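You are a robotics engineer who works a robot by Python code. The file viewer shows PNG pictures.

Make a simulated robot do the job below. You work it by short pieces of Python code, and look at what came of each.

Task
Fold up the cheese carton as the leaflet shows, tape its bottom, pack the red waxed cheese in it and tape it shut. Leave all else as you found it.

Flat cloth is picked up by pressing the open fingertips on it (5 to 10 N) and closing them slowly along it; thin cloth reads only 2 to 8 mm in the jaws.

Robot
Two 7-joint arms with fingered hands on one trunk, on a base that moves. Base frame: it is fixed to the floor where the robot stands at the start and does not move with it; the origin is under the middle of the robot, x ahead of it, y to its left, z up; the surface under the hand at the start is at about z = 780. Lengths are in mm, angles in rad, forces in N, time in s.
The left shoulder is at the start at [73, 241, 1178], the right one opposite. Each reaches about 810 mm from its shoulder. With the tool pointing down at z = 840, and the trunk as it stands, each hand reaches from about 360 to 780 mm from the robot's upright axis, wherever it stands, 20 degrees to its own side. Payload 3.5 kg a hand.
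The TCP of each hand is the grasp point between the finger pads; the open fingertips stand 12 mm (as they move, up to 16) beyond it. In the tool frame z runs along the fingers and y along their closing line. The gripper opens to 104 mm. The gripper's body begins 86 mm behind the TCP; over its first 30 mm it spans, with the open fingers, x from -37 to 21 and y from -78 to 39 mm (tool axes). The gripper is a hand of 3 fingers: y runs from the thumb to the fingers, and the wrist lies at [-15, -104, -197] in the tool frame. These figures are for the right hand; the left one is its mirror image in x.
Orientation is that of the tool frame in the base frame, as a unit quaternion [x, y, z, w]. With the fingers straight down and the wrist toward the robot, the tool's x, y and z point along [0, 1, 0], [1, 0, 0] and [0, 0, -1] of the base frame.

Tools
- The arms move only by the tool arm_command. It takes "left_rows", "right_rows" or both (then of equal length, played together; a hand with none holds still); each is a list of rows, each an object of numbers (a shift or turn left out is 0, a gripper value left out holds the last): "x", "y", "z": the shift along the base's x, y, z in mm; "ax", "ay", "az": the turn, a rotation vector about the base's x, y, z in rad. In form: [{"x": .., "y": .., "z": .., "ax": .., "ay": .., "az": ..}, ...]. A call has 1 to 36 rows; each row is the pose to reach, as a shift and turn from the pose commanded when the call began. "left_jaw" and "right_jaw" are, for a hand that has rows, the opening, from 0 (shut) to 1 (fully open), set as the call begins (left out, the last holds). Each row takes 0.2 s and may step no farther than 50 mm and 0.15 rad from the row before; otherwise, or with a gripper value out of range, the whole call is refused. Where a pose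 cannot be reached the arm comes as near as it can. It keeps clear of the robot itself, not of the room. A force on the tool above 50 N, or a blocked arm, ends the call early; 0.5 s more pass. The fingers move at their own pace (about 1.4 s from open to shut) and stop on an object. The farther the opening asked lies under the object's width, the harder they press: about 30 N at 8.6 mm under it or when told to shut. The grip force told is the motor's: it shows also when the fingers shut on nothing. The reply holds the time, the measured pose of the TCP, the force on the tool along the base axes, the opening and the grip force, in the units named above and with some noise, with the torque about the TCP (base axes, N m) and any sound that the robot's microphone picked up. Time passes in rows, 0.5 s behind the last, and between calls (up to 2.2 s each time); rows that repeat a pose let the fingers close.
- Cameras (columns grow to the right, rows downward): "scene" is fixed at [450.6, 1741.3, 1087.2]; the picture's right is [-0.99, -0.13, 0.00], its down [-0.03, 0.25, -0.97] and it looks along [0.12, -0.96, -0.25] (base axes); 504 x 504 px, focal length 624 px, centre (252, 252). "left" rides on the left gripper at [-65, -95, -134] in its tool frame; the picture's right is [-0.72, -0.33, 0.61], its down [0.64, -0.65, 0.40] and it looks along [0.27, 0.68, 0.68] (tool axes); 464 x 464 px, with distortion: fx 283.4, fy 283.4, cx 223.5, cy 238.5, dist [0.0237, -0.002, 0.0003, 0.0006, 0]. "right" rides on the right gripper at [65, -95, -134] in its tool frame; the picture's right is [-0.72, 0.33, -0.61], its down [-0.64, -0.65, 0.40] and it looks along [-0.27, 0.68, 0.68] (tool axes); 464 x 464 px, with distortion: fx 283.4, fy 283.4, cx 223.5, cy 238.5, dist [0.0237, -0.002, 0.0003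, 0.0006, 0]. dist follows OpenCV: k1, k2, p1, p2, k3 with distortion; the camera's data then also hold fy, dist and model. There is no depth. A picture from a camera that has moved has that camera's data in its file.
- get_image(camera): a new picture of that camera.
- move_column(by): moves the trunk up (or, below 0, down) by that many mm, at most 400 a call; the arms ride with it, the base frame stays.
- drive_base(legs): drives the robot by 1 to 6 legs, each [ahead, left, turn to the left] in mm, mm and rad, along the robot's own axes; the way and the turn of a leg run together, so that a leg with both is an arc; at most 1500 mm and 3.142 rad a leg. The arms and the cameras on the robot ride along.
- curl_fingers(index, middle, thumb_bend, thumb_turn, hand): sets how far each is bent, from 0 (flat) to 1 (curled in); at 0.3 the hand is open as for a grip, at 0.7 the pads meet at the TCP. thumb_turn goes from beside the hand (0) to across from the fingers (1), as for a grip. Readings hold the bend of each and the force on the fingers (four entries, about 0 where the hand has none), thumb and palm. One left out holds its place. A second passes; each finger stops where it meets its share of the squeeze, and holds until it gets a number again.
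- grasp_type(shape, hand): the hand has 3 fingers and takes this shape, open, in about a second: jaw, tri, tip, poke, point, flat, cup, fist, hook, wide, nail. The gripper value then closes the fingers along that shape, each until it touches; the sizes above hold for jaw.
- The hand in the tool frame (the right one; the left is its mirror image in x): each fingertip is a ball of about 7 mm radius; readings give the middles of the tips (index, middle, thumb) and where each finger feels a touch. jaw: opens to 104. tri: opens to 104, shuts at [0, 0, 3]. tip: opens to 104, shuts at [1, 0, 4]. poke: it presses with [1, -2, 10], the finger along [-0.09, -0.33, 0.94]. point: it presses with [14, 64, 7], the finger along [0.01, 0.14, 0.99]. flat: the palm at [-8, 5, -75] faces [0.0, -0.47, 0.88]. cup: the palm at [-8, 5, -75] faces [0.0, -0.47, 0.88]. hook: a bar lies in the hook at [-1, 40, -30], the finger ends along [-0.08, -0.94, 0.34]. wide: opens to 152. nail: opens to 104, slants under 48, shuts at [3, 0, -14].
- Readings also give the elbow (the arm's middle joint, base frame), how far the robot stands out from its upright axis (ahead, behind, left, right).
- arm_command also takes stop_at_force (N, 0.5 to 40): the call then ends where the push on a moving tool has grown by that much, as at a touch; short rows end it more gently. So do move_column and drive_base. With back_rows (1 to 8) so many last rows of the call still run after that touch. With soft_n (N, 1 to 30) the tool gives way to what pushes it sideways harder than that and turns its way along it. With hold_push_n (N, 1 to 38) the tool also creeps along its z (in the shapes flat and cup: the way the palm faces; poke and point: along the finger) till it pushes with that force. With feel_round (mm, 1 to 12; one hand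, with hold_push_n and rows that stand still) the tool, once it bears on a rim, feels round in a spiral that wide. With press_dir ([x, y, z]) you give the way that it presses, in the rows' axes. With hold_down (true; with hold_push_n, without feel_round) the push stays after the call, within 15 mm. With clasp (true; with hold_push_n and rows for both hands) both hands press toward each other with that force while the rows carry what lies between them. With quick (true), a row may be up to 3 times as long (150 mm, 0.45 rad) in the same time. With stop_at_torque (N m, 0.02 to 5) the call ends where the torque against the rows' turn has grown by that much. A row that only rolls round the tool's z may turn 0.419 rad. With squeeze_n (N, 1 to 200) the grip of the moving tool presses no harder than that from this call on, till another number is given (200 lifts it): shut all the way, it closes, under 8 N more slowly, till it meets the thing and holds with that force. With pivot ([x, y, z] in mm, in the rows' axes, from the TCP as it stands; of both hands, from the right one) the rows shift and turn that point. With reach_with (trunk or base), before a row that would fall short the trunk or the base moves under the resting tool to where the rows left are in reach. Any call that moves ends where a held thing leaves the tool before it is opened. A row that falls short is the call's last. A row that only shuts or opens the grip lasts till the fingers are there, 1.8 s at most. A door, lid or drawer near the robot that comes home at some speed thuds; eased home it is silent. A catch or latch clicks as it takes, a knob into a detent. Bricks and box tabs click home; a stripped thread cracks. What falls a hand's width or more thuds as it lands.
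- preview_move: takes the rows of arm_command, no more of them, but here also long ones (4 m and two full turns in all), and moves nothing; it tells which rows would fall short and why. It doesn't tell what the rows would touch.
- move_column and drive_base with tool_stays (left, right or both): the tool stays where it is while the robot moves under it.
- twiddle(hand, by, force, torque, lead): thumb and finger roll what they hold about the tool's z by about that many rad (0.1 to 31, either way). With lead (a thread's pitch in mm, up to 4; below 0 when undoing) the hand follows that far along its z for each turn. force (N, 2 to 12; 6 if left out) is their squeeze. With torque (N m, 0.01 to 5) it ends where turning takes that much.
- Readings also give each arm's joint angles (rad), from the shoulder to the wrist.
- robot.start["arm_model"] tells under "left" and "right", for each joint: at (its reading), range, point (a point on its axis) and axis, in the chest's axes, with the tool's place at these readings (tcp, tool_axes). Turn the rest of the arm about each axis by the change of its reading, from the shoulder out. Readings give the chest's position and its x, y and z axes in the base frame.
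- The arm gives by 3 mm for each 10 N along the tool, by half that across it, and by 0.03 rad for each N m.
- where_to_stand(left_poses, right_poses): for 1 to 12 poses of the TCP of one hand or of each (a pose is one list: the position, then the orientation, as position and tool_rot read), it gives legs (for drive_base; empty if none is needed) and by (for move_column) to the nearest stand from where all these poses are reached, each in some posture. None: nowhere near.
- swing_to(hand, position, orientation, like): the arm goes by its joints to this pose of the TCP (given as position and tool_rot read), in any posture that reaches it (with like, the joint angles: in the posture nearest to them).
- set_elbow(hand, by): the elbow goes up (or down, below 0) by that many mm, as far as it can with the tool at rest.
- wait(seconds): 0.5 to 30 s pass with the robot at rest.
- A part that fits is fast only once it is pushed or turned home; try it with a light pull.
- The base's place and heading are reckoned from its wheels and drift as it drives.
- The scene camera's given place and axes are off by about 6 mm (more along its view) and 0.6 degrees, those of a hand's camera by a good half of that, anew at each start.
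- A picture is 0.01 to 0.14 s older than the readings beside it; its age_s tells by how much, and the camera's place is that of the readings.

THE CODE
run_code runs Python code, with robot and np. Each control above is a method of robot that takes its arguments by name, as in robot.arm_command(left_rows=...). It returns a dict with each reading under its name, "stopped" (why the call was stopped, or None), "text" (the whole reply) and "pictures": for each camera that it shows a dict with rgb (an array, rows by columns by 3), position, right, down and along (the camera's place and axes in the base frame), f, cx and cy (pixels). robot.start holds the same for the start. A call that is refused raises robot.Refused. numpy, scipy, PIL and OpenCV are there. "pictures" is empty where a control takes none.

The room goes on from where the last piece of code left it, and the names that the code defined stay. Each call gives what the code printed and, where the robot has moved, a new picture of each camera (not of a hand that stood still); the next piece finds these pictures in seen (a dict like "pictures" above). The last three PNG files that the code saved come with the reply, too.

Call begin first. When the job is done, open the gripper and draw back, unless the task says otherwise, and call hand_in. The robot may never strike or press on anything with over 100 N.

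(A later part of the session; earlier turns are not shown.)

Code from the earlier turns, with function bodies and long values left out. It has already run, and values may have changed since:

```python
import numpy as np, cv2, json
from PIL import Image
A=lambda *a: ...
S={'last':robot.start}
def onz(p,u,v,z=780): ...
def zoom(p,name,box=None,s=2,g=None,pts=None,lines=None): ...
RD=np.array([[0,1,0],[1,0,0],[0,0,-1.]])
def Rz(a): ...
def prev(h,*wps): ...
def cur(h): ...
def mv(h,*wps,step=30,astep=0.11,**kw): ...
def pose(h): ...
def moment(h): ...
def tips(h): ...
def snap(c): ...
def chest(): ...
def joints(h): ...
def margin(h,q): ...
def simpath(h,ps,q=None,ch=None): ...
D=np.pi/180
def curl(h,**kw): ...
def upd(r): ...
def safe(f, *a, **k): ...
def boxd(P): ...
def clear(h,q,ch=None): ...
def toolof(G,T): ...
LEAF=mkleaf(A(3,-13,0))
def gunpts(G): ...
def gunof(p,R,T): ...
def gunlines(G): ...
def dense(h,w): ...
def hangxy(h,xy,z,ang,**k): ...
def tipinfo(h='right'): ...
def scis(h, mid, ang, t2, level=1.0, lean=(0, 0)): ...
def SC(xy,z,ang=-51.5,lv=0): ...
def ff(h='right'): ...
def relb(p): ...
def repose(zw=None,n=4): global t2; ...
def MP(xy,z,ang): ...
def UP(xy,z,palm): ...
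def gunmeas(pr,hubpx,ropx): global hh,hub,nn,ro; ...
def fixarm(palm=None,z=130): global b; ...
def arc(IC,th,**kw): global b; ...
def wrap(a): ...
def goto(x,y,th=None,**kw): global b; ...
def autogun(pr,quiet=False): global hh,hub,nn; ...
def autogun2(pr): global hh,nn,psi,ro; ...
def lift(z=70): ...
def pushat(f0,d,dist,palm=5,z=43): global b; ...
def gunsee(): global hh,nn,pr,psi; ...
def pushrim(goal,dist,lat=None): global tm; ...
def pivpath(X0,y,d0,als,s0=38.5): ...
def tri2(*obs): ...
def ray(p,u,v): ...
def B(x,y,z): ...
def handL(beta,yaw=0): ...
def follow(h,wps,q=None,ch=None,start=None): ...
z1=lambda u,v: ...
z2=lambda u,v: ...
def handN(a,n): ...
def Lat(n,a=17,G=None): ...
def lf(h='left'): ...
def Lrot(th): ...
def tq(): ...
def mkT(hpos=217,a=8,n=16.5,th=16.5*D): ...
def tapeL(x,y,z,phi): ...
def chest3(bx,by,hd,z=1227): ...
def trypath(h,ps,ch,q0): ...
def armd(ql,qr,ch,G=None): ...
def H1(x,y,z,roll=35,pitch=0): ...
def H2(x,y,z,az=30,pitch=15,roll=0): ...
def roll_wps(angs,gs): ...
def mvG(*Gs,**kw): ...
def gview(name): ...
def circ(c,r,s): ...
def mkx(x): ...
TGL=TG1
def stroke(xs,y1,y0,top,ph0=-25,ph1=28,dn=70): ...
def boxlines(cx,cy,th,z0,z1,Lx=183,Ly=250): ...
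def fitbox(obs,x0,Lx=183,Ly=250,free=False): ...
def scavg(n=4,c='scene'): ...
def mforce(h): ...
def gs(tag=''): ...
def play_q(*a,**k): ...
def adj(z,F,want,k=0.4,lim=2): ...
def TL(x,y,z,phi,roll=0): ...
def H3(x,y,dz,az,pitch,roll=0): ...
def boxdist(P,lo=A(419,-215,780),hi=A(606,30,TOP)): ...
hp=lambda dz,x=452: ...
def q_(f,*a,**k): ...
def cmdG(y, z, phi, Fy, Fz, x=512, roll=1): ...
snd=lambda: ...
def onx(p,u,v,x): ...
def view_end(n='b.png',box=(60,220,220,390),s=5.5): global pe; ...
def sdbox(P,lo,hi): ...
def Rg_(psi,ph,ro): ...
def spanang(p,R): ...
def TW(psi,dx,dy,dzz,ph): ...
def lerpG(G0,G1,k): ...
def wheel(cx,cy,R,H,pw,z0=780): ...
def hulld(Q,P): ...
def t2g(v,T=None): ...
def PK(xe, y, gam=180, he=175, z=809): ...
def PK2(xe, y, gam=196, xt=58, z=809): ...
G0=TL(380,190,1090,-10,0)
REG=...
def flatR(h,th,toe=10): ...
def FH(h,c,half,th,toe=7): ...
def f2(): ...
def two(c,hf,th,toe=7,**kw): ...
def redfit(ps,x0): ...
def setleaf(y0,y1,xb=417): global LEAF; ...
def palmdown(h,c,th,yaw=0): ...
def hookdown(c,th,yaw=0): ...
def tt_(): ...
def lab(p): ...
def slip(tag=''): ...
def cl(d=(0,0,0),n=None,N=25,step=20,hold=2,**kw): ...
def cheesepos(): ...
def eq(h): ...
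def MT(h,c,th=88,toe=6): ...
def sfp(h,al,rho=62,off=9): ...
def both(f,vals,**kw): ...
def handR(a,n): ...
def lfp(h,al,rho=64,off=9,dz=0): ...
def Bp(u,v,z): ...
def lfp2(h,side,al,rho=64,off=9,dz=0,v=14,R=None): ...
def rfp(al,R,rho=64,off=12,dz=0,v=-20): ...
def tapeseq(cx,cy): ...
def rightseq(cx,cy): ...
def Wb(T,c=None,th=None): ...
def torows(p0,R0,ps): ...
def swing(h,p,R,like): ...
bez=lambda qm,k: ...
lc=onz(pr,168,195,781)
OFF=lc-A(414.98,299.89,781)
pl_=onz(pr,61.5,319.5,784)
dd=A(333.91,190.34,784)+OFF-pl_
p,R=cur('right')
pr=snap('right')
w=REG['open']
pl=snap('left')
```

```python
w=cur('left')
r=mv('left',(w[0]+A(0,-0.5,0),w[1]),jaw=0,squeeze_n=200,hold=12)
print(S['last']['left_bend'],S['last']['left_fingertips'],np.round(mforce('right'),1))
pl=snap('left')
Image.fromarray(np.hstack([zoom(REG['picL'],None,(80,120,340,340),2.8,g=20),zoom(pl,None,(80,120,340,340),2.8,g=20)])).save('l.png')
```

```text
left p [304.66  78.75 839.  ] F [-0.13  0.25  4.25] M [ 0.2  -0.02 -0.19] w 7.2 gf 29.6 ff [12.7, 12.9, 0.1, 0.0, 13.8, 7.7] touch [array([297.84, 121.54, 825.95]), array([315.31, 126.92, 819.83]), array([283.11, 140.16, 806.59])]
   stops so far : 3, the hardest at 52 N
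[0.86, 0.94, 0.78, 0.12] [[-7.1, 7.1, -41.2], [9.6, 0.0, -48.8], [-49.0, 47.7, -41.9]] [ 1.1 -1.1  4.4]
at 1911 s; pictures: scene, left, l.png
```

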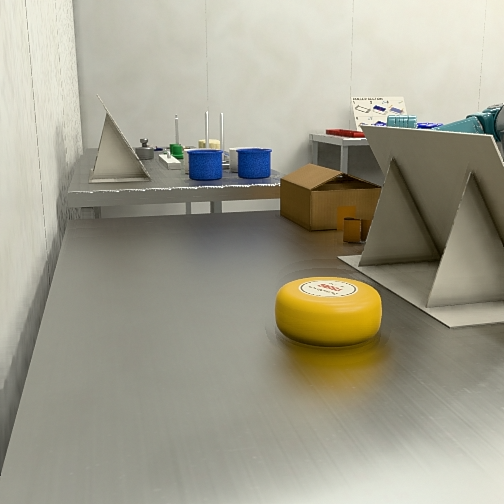

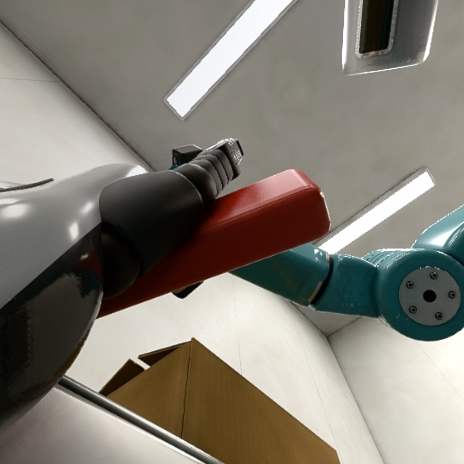

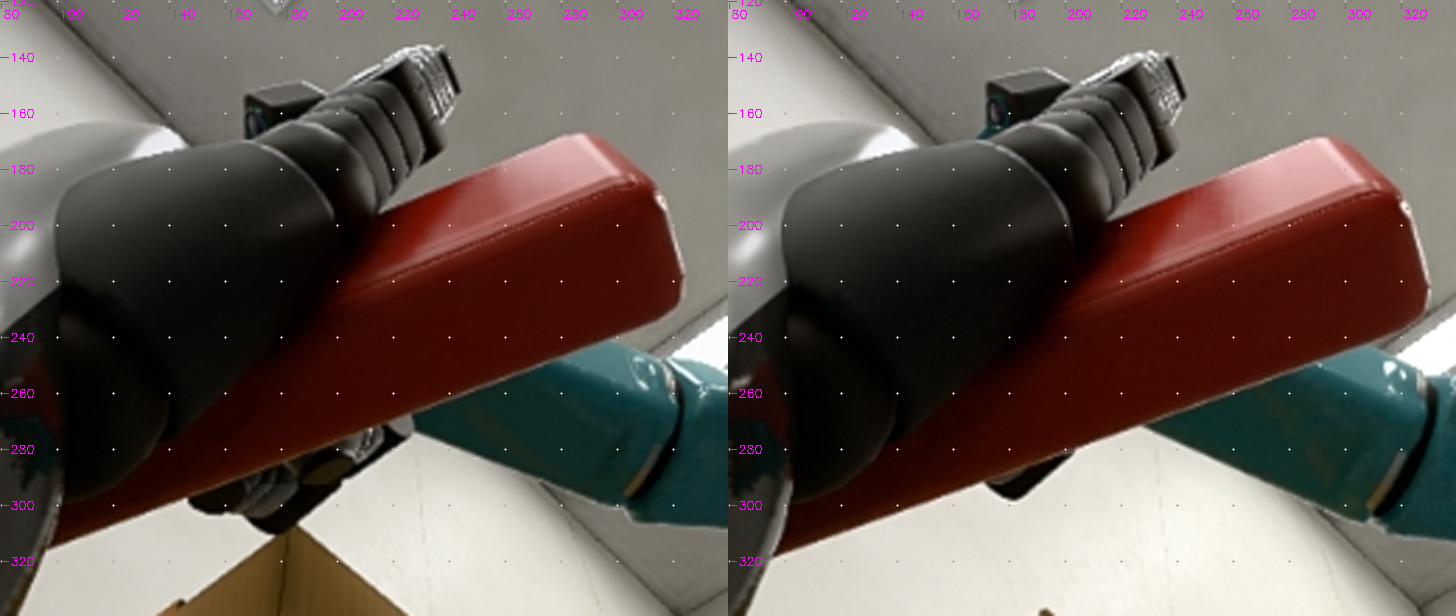

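```python
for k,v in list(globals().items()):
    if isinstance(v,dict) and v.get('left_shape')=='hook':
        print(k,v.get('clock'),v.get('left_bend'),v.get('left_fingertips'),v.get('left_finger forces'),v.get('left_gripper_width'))
pr=snap('right')
Image.fromarray(np.hstack([zoom(REG['picR'],None,(0,250,200,464),3.5,g=20),zoom(pr,None,(0,250,200,464),3.5,g=20)])).save('r.png')
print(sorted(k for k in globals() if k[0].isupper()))
```

```text
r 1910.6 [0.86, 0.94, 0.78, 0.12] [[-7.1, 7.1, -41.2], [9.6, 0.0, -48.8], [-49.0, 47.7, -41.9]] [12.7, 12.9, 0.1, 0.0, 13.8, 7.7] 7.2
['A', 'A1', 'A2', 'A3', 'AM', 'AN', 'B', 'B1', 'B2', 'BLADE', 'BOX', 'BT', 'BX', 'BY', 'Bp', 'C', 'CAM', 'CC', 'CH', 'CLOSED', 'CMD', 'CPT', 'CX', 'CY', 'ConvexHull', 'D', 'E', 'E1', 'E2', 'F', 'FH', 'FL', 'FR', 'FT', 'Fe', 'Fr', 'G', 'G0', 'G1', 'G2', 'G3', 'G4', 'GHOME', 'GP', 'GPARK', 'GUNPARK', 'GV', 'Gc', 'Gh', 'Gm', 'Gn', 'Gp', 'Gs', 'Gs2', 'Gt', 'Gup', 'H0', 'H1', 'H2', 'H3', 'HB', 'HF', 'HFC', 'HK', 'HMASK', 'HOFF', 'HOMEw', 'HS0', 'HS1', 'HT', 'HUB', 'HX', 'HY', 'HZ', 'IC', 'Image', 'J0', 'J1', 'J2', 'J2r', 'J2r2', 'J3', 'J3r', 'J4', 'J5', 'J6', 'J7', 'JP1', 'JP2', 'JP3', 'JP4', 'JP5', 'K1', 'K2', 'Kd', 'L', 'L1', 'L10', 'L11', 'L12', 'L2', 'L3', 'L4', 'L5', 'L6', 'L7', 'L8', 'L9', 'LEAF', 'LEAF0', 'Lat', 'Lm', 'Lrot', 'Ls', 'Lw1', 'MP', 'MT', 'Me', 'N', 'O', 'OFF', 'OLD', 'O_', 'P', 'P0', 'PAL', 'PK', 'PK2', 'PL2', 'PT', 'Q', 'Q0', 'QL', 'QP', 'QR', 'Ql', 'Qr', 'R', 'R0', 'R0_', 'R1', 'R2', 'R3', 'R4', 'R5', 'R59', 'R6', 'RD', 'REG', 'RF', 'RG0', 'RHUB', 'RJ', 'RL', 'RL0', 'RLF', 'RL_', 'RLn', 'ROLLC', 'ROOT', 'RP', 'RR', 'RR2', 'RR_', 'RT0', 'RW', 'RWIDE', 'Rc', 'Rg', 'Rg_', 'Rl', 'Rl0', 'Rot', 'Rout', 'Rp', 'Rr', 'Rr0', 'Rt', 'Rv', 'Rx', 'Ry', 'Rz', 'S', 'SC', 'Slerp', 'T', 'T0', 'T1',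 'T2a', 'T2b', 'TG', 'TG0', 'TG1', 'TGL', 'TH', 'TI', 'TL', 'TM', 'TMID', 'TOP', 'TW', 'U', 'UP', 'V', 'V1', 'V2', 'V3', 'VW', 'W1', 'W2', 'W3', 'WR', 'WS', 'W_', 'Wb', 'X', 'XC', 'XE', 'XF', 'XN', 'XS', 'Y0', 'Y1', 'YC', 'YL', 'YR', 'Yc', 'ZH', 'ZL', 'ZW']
at 1911 s; pictures: r.png
```

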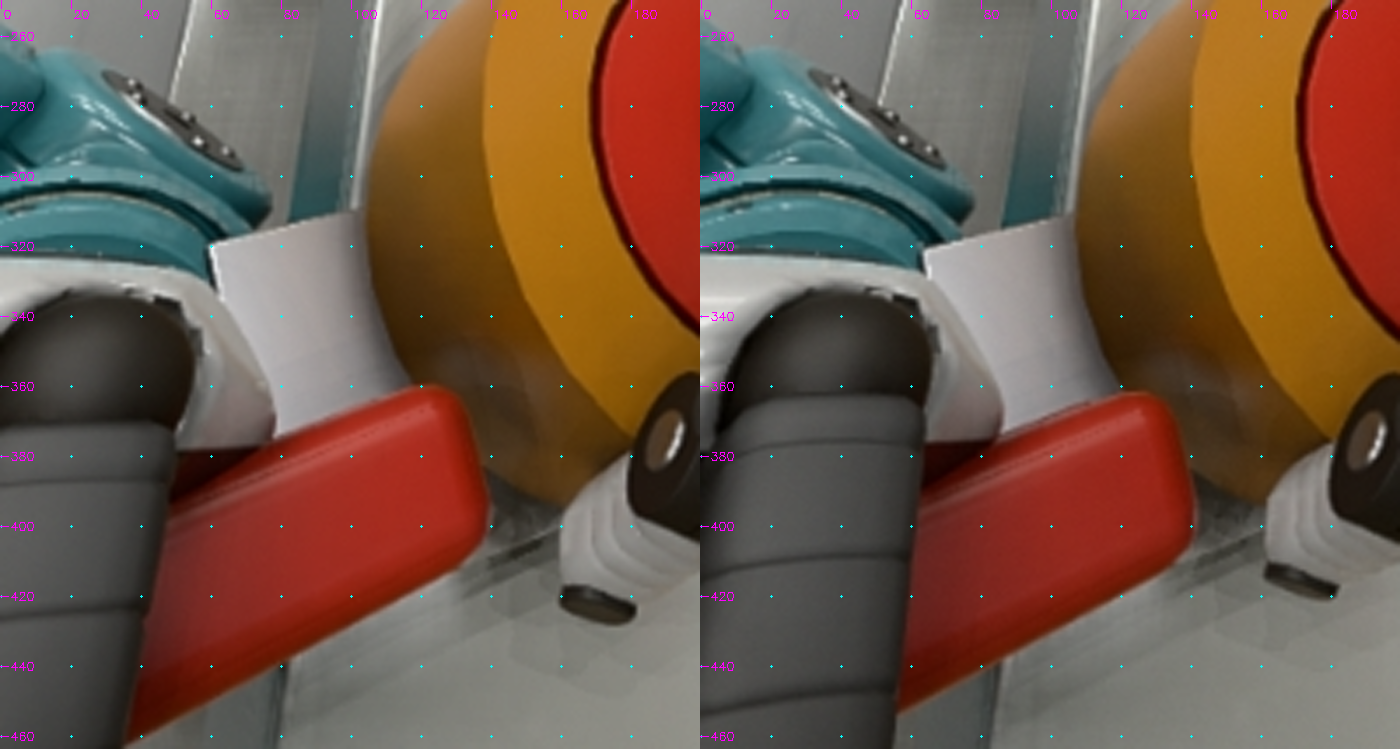

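```python
w=cur('left'); ax=A(np.cos(196.3*D),np.sin(196.3*D),0)
r=q_(mv,'left',w,jaw=0,squeeze_n=4,hold=6)
print(S['last']['left_bend'],S['last']['left_fingertips'],S['last']['left_finger forces'])
for i in range(2):
    r=q_(safe,mv,'left',(w[0]+ax*5,w[1]),(w[0]-ax*1,w[1]),(w[0]+ax*5,w[1]),w,step=2,stop_at_force=8)
    print(S['last']['left_bend'],S['last']['left_fingertips'],S['last']['left_finger forces'],np.round(mforce('left'),1),np.round(mforce('right'),1))
pl=snap('left')
Image.fromarray(np.hstack([zoom(REG['picL'],None,(80,120,340,340),2.8,g=20),zoom(pl,None,(80,120,340,340),2.8,g=20)])).save('l.png')
```

```text
[0.86, 0.93, 0.78, 0.12] [[-7.0, 6.4, -39.8], [10.6, 0.1, -48.6], [-49.0, 47.7, -41.9]] [6.8, 7.3, 0.0, 0.0, 8.4, 4.0]
STOPPED stopped in row 4 (left hand): the force on the tool changed by as much as was asked; the commanded pose now lies on the row's line, as far along as the tool got
[0.86, 0.93, 0.78, 0.12] [[-7.0, 6.4, -39.8], [10.6, 0.1, -48.6], [-49.0, 47.7, -41.9]] [6.3, 7.2, 0.1, 0.0, 9.0, 4.1] [-1.5  1.7  3.6] [ 1.4 -1.2  0.6]
[0.86, 0.93, 0.78, 0.12] [[-7.0, 6.4, -39.8], [10.6, 0.1, -48.6], [-49.0, 47.7, -41.9]] [6.8, 7.0, 0.0, 0.1, 9.4, 3.9] [-4.   1.   7.7] [0.1 0.9 1.7]
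at 1916 s; pictures: scene, l.png
```

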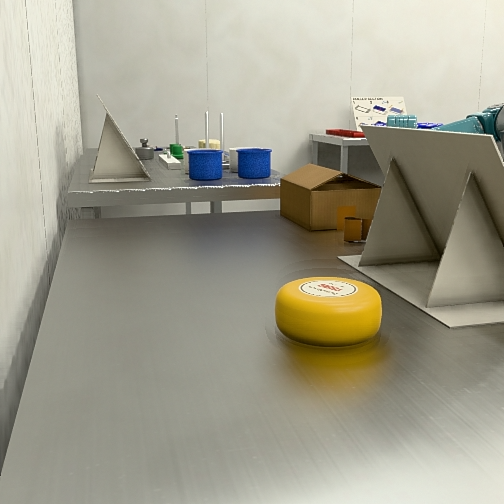

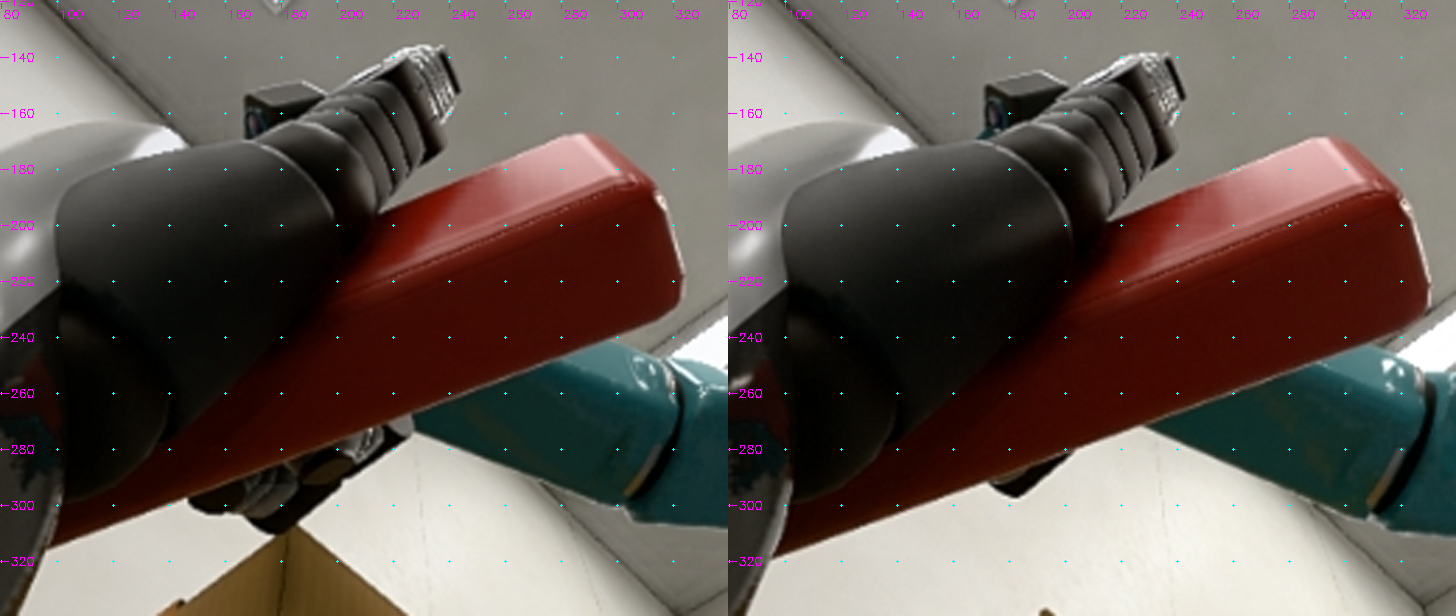

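```python
print(pose('left')[0],pose('right')[0],S['last']['right_finger forces'],S['last']['right_gripper_width'])
p,R=pose('left'); w=(REG['open'][0]+OFF+A(0,0,1),REG['open'][1])
r=q_(safe,mv,'left',w,step=2,hold=2); print(np.round(mforce('left'),1),np.round(mforce('right'),1))
r=q_(safe,mv,'left',w,jaw=1,hold=8); print(np.round(mforce('left'),1),np.round(mforce('right'),1),S['last']['left_bend'],S['last']['left_fingertips'])
for b_ in (0.55,0.7):
    q_(curl,'left',index=b_,middle=b_); print(b_,S['last']['left_bend'],S['last']['left_fingertips'],S['last']['left_finger forces'],tips('left')[:2])
pl=snap('left'); pr=snap('right')
```

```text
[301.84  78.13 838.4 ] [409.21 198.43 827.9 ] [8.6, 5.5, 0.1, 0.0, 13.2, 0.1] 97.8
[-2.2 -0.2  4.9] [0.3 0.3 1.2]
[-0.5  1.4  0.4] [-0.2 -0.6  0.7] [0.59, 0.53, 0.76, 0.14] [[-8.0, 32.9, -17.2], [10.6, 35.9, -11.4], [-50.6, 47.9, -40.8]]
0.55 [0.61, 0.54, 0.75, 0.13] [[-6.3, 30.5, -12.5], [10.8, 34.4, -8.1], [-50.6, 47.9, -40.8]] [0.0, 0.0, 0.0, 0.1, 1.3, 0.2] [[296.77 102.62 861.74]
 [313.93  99.55 866.56]]
0.7 [0.62, 0.58, 0.75, 0.13] [[-8.3, 27.5, -9.4], [11.8, 28.5, -3.8], [-50.6, 47.9, -40.8]] [0.1, 0.0, 0.0, 0.1, 1.2, 0.1] [[294.73  98.69 860.33]
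 [314.75  93.27 862.85]]
at 1923 s; pictures: scene, left
```

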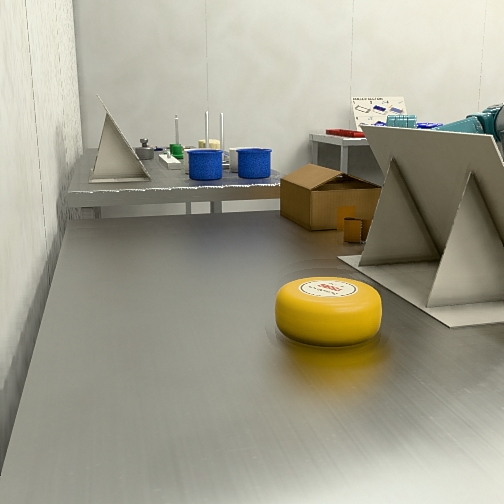

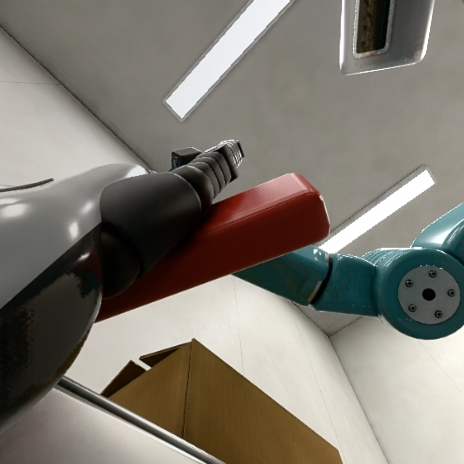

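```python
r=q_(safe,mv,'left',w,squeeze_n=14,hold=1)
for b_ in (0.7,0.7,0.8,0.88):
    q_(curl,'left',index=b_,middle=b_); print(b_,S['last']['left_bend'],S['last']['left_fingertips'],S['last']['left_finger forces'],tips('left')[:2])
pl=snap('left')
Image.fromarray(np.hstack([zoom(REG['picL'],None,(80,120,340,340),2.8,g=20),zoom(pl,None,(80,120,340,340),2.8,g=20)])).save('l.png')
```

```text
0.7 [0.74, 0.7, 0.75, 0.15] [[-4.6, 2.2, -3.1], [10.9, 7.1, 3.7], [-50.6, 47.9, -40.8]] [0.0, 0.0, 0.1, 0.1, 1.2, 0.1] [[297.28  82.5  839.52]
 [312.84  77.69 846.22]]
0.7 [0.72, 0.7, 0.35, 0.22] [[-6.7, 3.2, 2.7], [10.9, 7.1, 3.7], [-50.6, 47.9, -40.8]] [0.1, 0.0, 0.0, 0.1, 2.5, 0.0] [[297.58  77.99 842.02]
 [315.31  78.01 845.45]]
0.8 [0.76, 0.77, 0.75, 0.14] [[-4.4, -6.0, -4.8], [10.7, -7.5, -8.9], [-48.6, 47.5, -40.8]] [0.0, 0.0, 0.0, 0.0, 0.5, 0.2] [[299.66  80.31 830.12]
 [314.77  82.9  826.61]]
0.88 [0.81, 0.84, 0.75, 0.14] [[-3.9, -13.9, -15.8], [10.0, -15.7, -24.7], [-48.6, 47.5, -40.8]] [0.1, 0.0, 0.1, 0.0, 1.0, 0.0] [[300.03  87.4  818.34]
 [314.02  94.3  812.66]]
at 1929 s; pictures: scene, left, l.png
```

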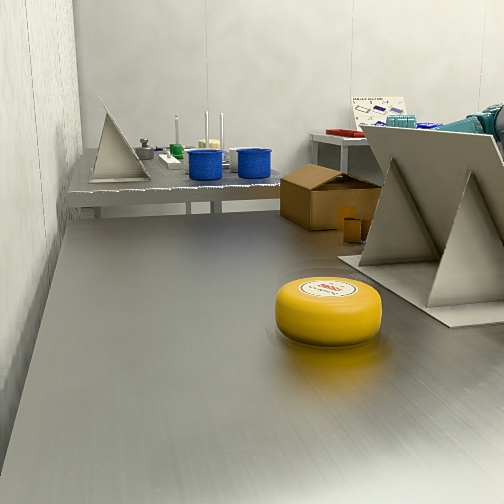

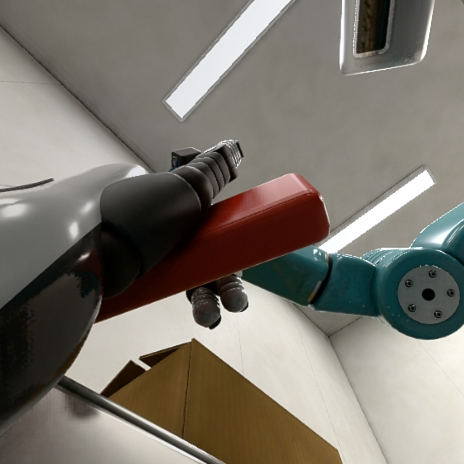

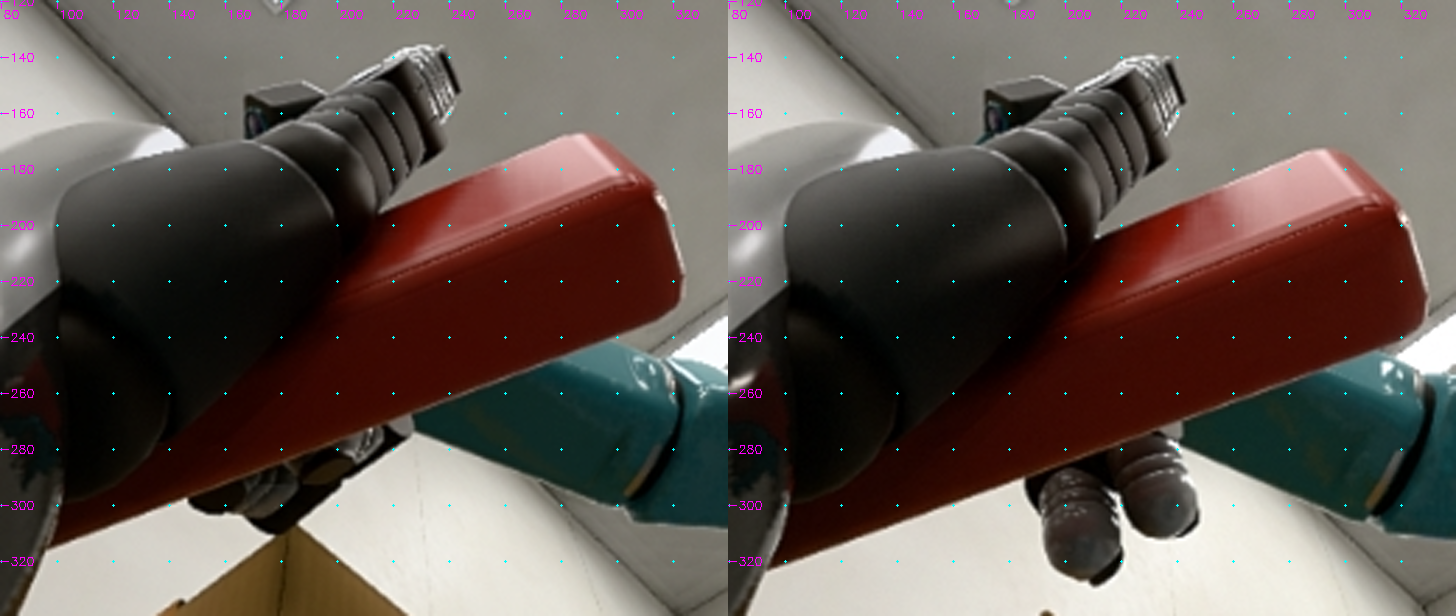

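```python
q_(curl,'left',index=1.0,middle=1.0); print(S['last']['left_bend'],S['last']['left_fingertips'],S['last']['left_finger forces'],tips('left')[:2])
r=safe(mv,'left',(w[0]+A(0,-0.5,0),w[1]),jaw=0,squeeze_n=200,hold=12)
print(S['last']['left_bend'],S['last']['left_fingertips'],np.round(mforce('right'),1))
pl=snap('left')
Image.fromarray(np.hstack([zoom(REG['picL'],None,(80,120,340,340),2.8,g=20),zoom(pl,None,(80,120,340,340),2.8,g=20)])).save('l.png')
```

```text
[0.86, 0.92, 0.75, 0.14] [[-4.3, -17.6, -28.3], [9.3, -17.8, -42.1], [-48.6, 47.5, -40.8]] [0.0, 0.1, 0.0, 0.0, 1.1, 0.3] [[299.68  97.41 809.97]
 [313.53 109.48 803.8 ]]
left p [303.26  77.36 838.  ] F [-1.04 -1.99  2.34] M [ 0.03  0.01 -0.11] w 4.2 gf 29.8 ff [13.9, 13.2, 0.0, 0.0, 18.4, 6.9] touch [array([296.61, 120.17, 821.12]), array([312.87, 126.25, 812.14]), array([282.83, 138.87, 806.33])]
   stops so far : 3, the hardest at 52 N
[0.89, 0.96, 0.75, 0.12] [[-6.7, 1.5, -41.7], [9.9, -3.2, -51.5], [-51.1, 48.6, -42.0]] [ 1.1 -0.   0.7]
at 1933 s; pictures: scene, left, l.png
```

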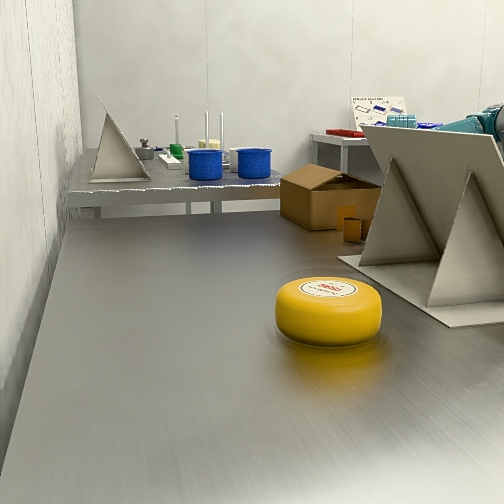

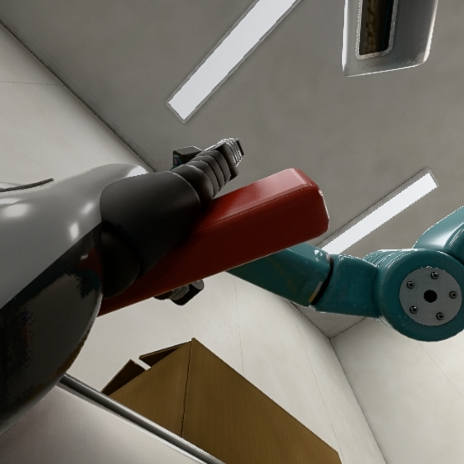

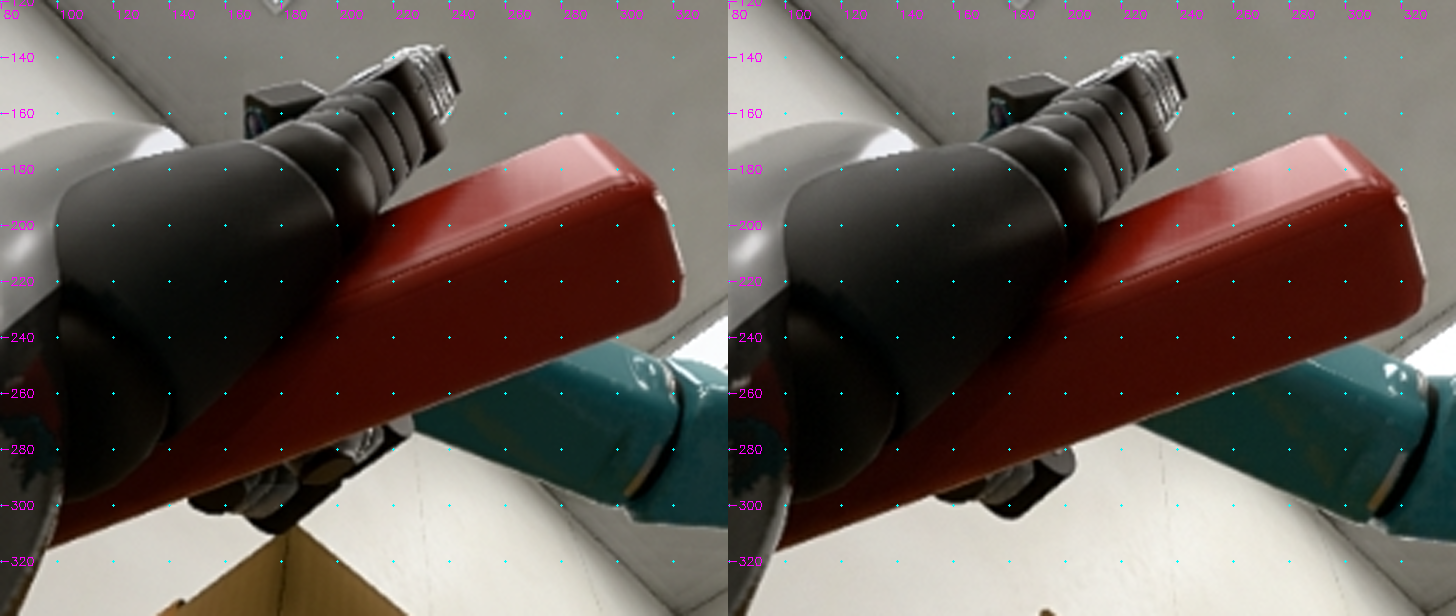

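```python
p,R=pose('right')
r=q_(safe,mv,'right',(p,R),jaw=0.85,hold=7); print(S['last']['right_gripper_width'],S['last']['right_finger forces'],np.round(mforce('left'),1))
r=q_(safe,mv,'right',(p+A(0,0,40),R),step=10,stop_at_force=4)
r=q_(safe,mv,'right',(p+A(15,-25,110),R),step=15)
TL0=pose('left'); pr=snap('right')
G_=gunof(*TL0,TGL); print(G_)
zoom(pr,'r.png',None,2,g=40,lines=gunlines(G_)); GRIP2=dict(T=TL0,pr=pr,pl=snap('left'))
```

```text
130.5 [0.1, 0.0, 0.0, 0.0, 0.0, 0.1] [-0.3 -2.   3.7]
(array([527.04, 167.38, 815.29]), array([[-0.21, -0.  , -0.98],
       [-0.98,  0.  ,  0.21],
       [ 0.  ,  1.  , -0.  ]]))
at 1938 s; pictures: scene, right, r.png
```

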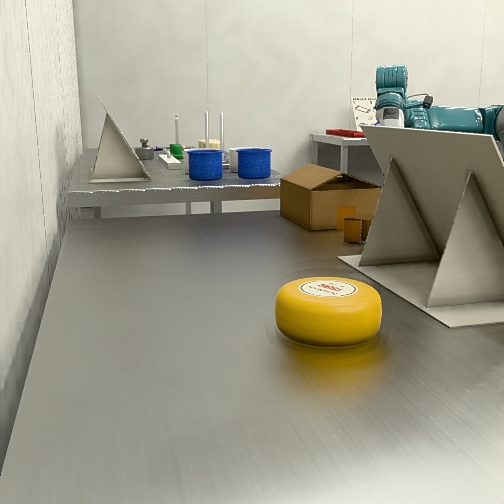

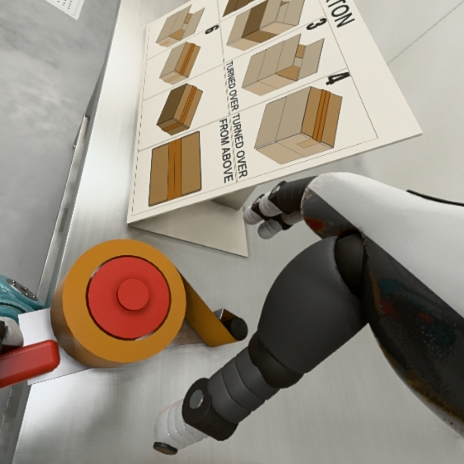

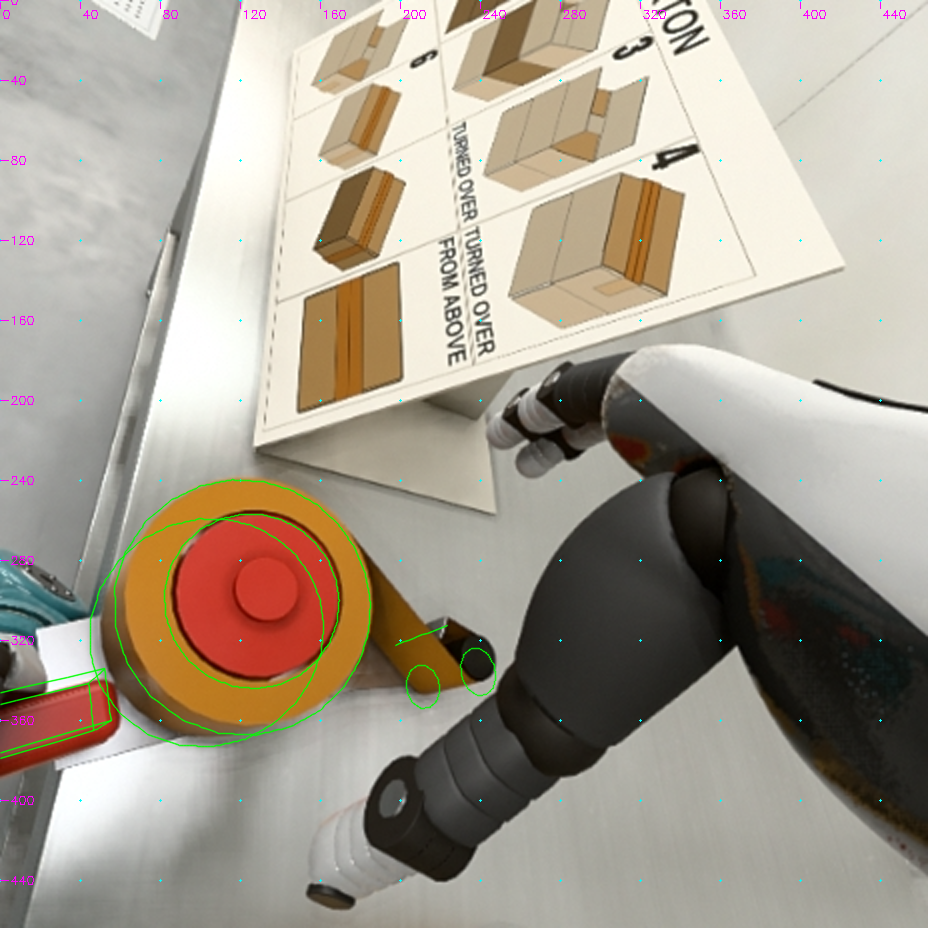

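```python
p,R=cur('right')
r=q_(mv,'right',(A(400,100,1010),R),(A(370,-90,1030),Rz(40*D)@RD))
T=cur('left')
for dz in (6,14,25):
    r=q_(safe,mv,'left',(T[0]+A(-dz*0.4,0,dz),T[1]),step=3,stop_at_force=10,hold=2)
    print(dz,np.round(mforce('left'),1),np.round(moment('left'),2),S['last']['left_finger forces'],S['last']['left_fingertips'])
pl=snap('left'); pr=snap('right'); ps=scavg(3)
Image.fromarray(np.hstack([zoom(GRIP2['pl'],None,(80,120,340,340),2.8,g=20),zoom(pl,None,(80,120,340,340),2.8,g=20)])).save('l.png')
zoom(pr,'r.png',None,2,lines=gunlines(gunof(*pose('left'),TGL)))
```

```text
6 [ 0.4  0.1 -2.3] [-0.32  0.01 -0.1 ] [13.2, 13.5, 0.0, 0.0, 16.2, 10.4] [[-7.7, 0.1, -43.4], [10.8, -5.5, -52.0], [-51.1, 48.6, -42.0]]
14 [ 0.3  0.3 -3.4] [-0.29  0.05  0.  ] [15.4, 15.3, 0.1, 0.0, 19.0, 11.7] [[-7.8, -1.3, -43.3], [10.3, -6.0, -52.4], [-50.9, 48.5, -41.8]]
25 [ 0.2 -0.2 -3.3] [-0.41  0.26 -0.01] [15.2, 16.4, 0.0, 0.0, 19.4, 12.2] [[-7.0, -1.6, -42.8], [10.2, -7.3, -53.2], [-49.9, 48.3, -41.2]]
at 1945 s; pictures: scene, right, left, l.png, r.png
```

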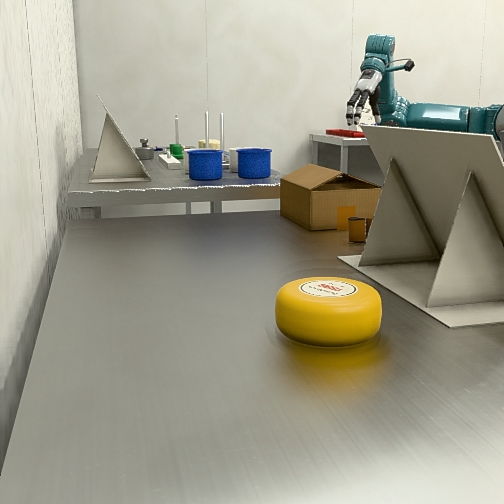

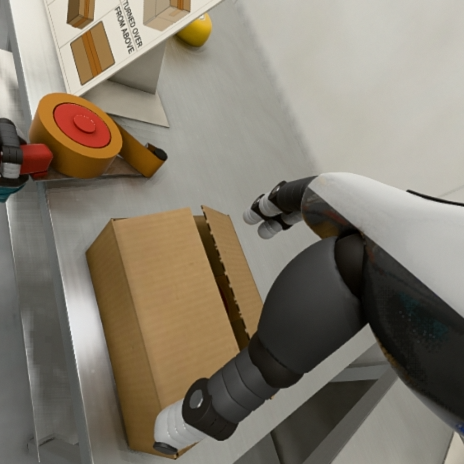

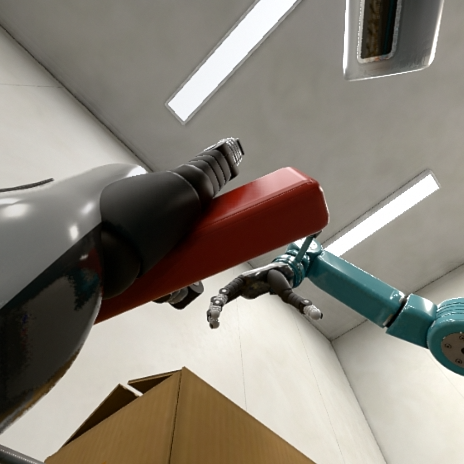

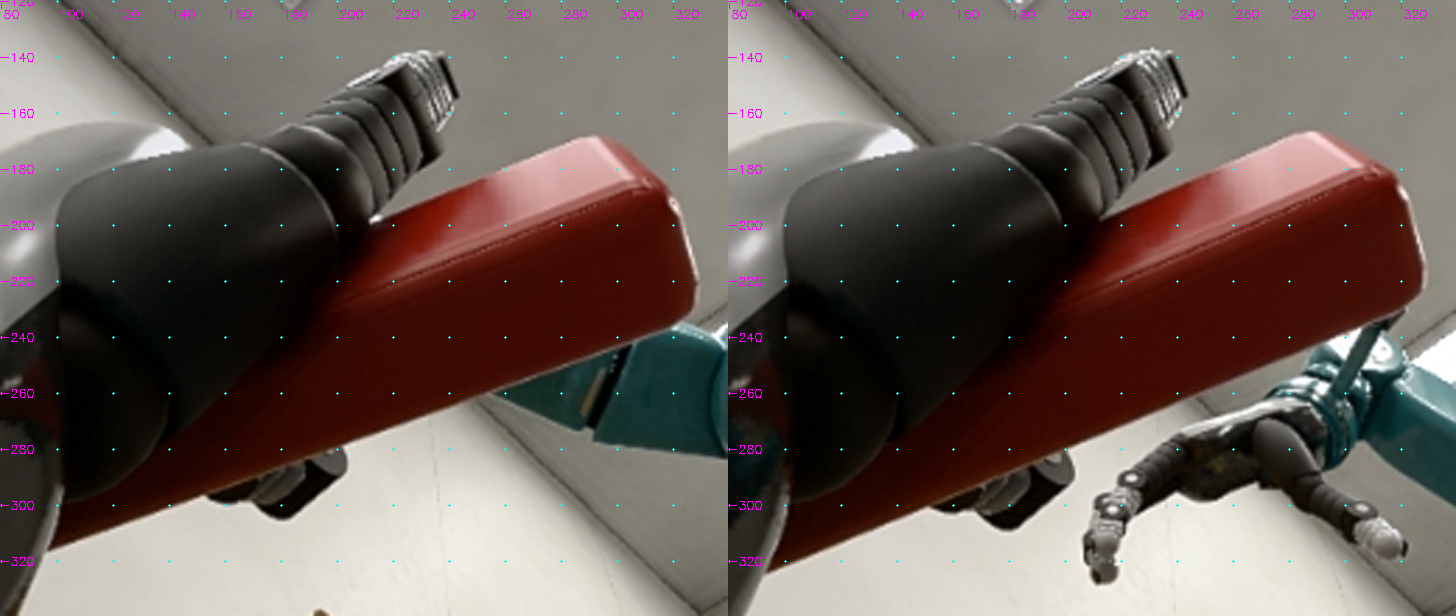

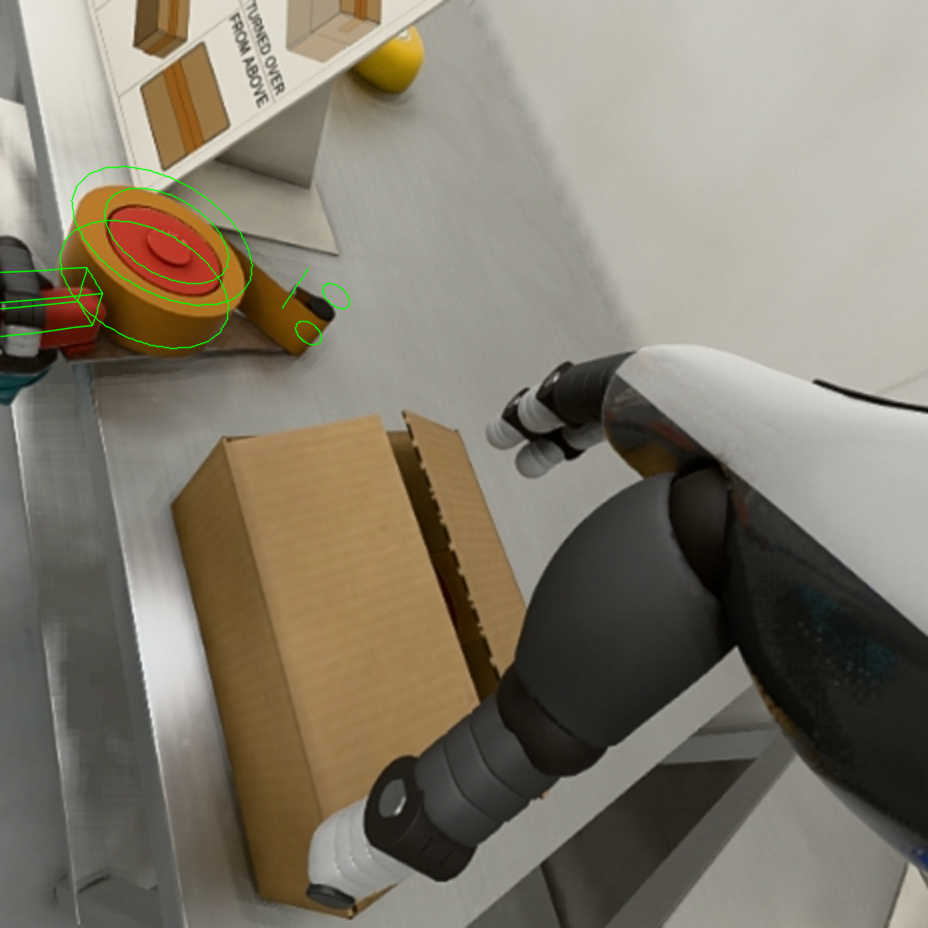

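```python
for dx,dz in ((-20,38),(-28,50),(-28,70)):
    r=q_(safe,mv,'left',(T[0]+A(dx,0,dz),T[1]),step=4,stop_at_force=10,hold=3)
    print(dz,np.round(mforce('left'),1),np.round(moment('left'),2),S['last']['left_finger forces'],S['last']['left_fingertips'])
pl=snap('left'); pr=snap('right')
Image.fromarray(np.hstack([zoom(GRIP2['pl'],None,(80,120,340,340),2.8,g=20),zoom(pl,None,(80,120,340,340),2.8,g=20)])).save('l.png')
zoom(pr,'r.png',(0,40,240,240),4,lines=gunlines(gunof(*pose('left'),TGL)))
for n in ('G0','G1','G2','G3','G4','Gup','Gt','Gm','Gn'):
    v=globals()[n]
    try: print(n,np.round(v[0]),np.round(v[1],2).tolist())
    except Exception: print(n,type(v))
```

```text
38 [-0.3 -0.  -3.7] [-0.44  0.3   0.  ] [15.1, 16.2, 0.1, 0.0, 19.2, 12.2] [[-7.2, -1.8, -43.9], [10.6, -8.1, -52.9], [-49.9, 48.3, -41.2]]
50 [ 0.4  0.3 -4.2] [-0.43  0.37  0.  ] [16.1, 16.8, 0.1, 0.0, 20.0, 12.5] [[-5.9, -2.1, -44.0], [10.9, -8.5, -53.5], [-49.8, 49.2, -42.1]]
70 [-0.   0.  -4.2] [-0.47  0.34  0.02] [16.6, 18.6, 0.0, 0.1, 23.3, 13.5] [[-6.3, -3.3, -44.7], [9.8, -9.7, -54.4], [-49.8, 49.2, -42.1]]
G0 [ 380.  190. 1090.] [[0.0, 1.0, 0.0], [-0.98, 0.0, 0.17], [0.17, 0.0, 0.98]]
G1 <class 'dict'>
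G2 <class 'dict'>
G3 <class 'dict'>
G4 <class 'dict'>
Gup [ 470.   60. 1120.] [[0.0, 1.0, 0.0], [-0.98, 0.0, 0.17], [0.17, 0.0, 0.98]]
Gt [ 290. -240. 1090.] [[0.0, 1.0, 0.0], [-0.98, 0.0, 0.17], [0.17, 0.0, 0.98]]
Gm [190. 105. 990.] [[0.0, 1.0, 0.0], [-1.0, 0.0, 0.0], [0.0, 0.0, 1.0]]
Gn [ 440.   90. 1110.] [[0.0, 1.0, 0.0], [-0.94, 0.0, 0.34], [0.34, 0.0, 0.94]]
at 1951 s; pictures: scene, left, l.png, r.png
```

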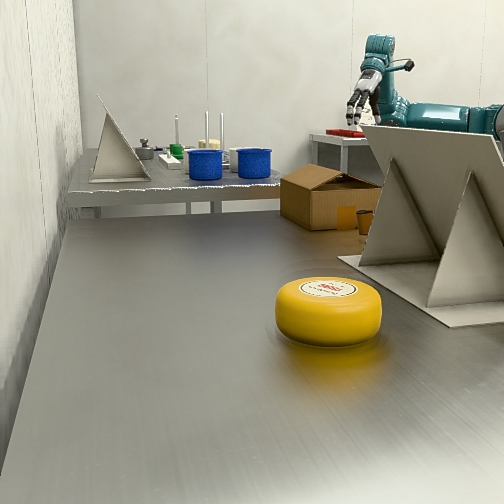

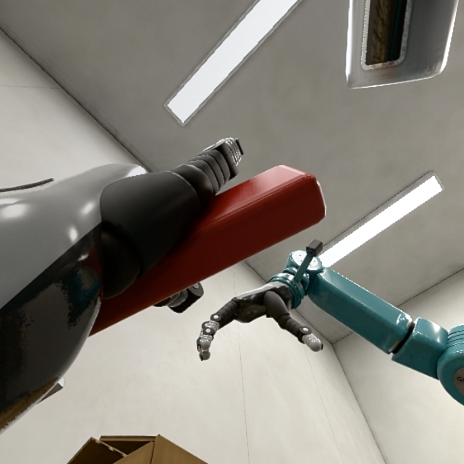

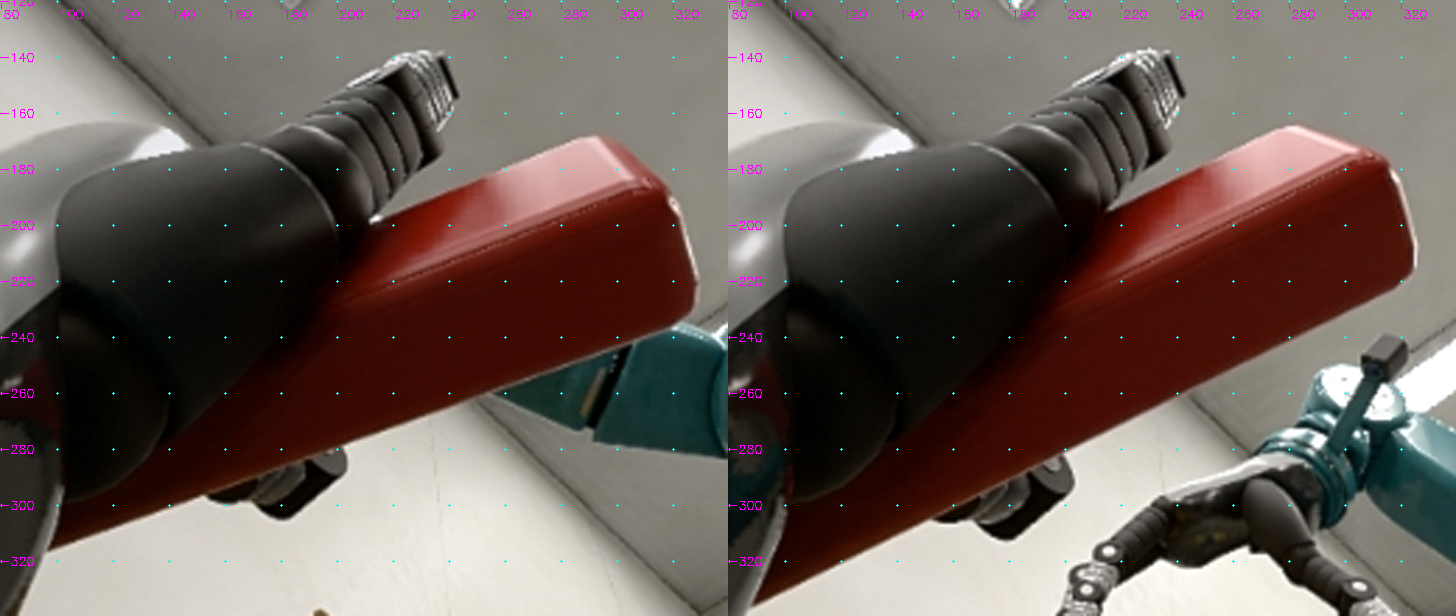

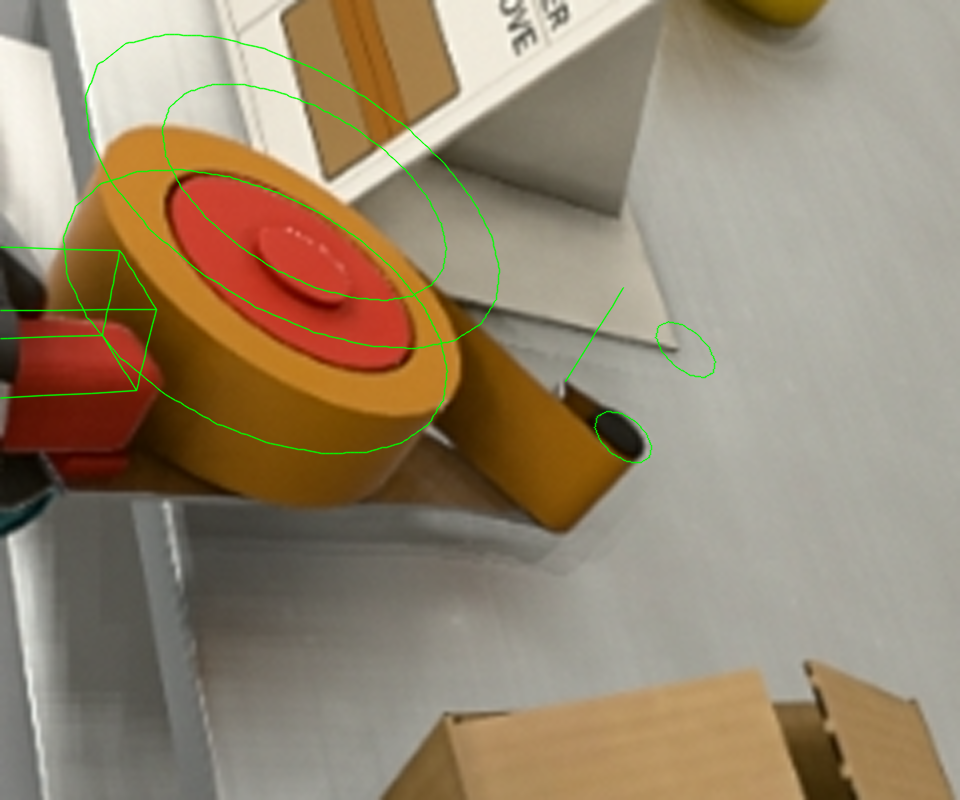

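```python
Gc=gunof(*cur('left'),TGL); Gh=(Gc[0]+A(0,0,130),Gc[1])
Ge=(A(370,150,1000),G0[1])
seq=[Gh]+[lerpG(Gh,Ge,k) for k in np.linspace(0,1,9)[1:]]
o=simpath('left',[toolof(G,TGL) for G in seq])
for x,G in zip(o,seq):
    gp=gunpts(G); print(np.round(G[0]),round(x[1]),x[0],round(margin('left',x[0]),2),clear('left',x[0]),'gun leaf',round(LEAF.query(gp)[0].min()),'box',round(boxd(gp).min()),'zmin',round(gp[:,2].min()),armd(x[0],joints('right'),chest(),G))
print(prev('left',*[toolof(G,TGL) for G in seq])['text'].split('\n')[0])
```

```text
[ 500.  168. 1015.] 0 [ 0.77  0.2  -0.57  1.74 -0.07  0.87  1.25] 0.6 (107, 999, 124) gun leaf 111 box 122 zmin 987 (182, 195)
[ 484.  166. 1013.] 0 [ 0.74  0.22 -0.57  1.98  0.    0.5   1.29] 0.53 (161, 999, 149) gun leaf 132 box 132 zmin 989 (175, 187)
[ 468.  164. 1011.] 0 [ 0.75  0.17 -0.55  2.16  0.07  0.12  1.31] 0.35 (210, 999, 175) gun leaf 141 box 142 zmin 988 (167, 181)
[ 451.  161. 1010.] 0 [ 0.81  0.08 -0.51  2.28  0.1  -0.26  1.35] 0.24 (238, 999, 201) gun leaf 150 box 140 zmin 989 (162, 176)
[ 435.  159. 1008.] 0 [ 0.93 -0.01 -0.48  2.32  0.07 -0.63  1.47] 0.19 (237, 999, 224) gun leaf 157 box 138 zmin 990 (159, 173)
[ 419.  157. 1006.] 0 [ 1.11 -0.03 -0.48  2.3   0.06 -0.95  1.64] 0.21 (208, 999, 243) gun leaf 163 box 137 zmin 992 (156, 170)
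[ 403.  155. 1004.] 0 [ 1.3  -0.02 -0.47  2.22  0.12 -1.2   1.8 ] 0.29 (191, 377, 247) gun leaf 170 box 137 zmin 994 (153, 168)
[ 386.  152. 1002.] 0 [ 1.45 -0.01 -0.47  2.1   0.22 -1.37  1.92] 0.4 (192, 384, 249) gun leaf 178 box 138 zmin 997 (150, 165)
[ 370.  150. 1000.] 0 [ 1.58  0.01 -0.47  1.95  0.35 -1.48  2.03] 0.41 (201, 390, 254) gun leaf 180 box 136 zmin 1000 (146, 163)
every row is in reach
at 1951 s; pictures: scene
```

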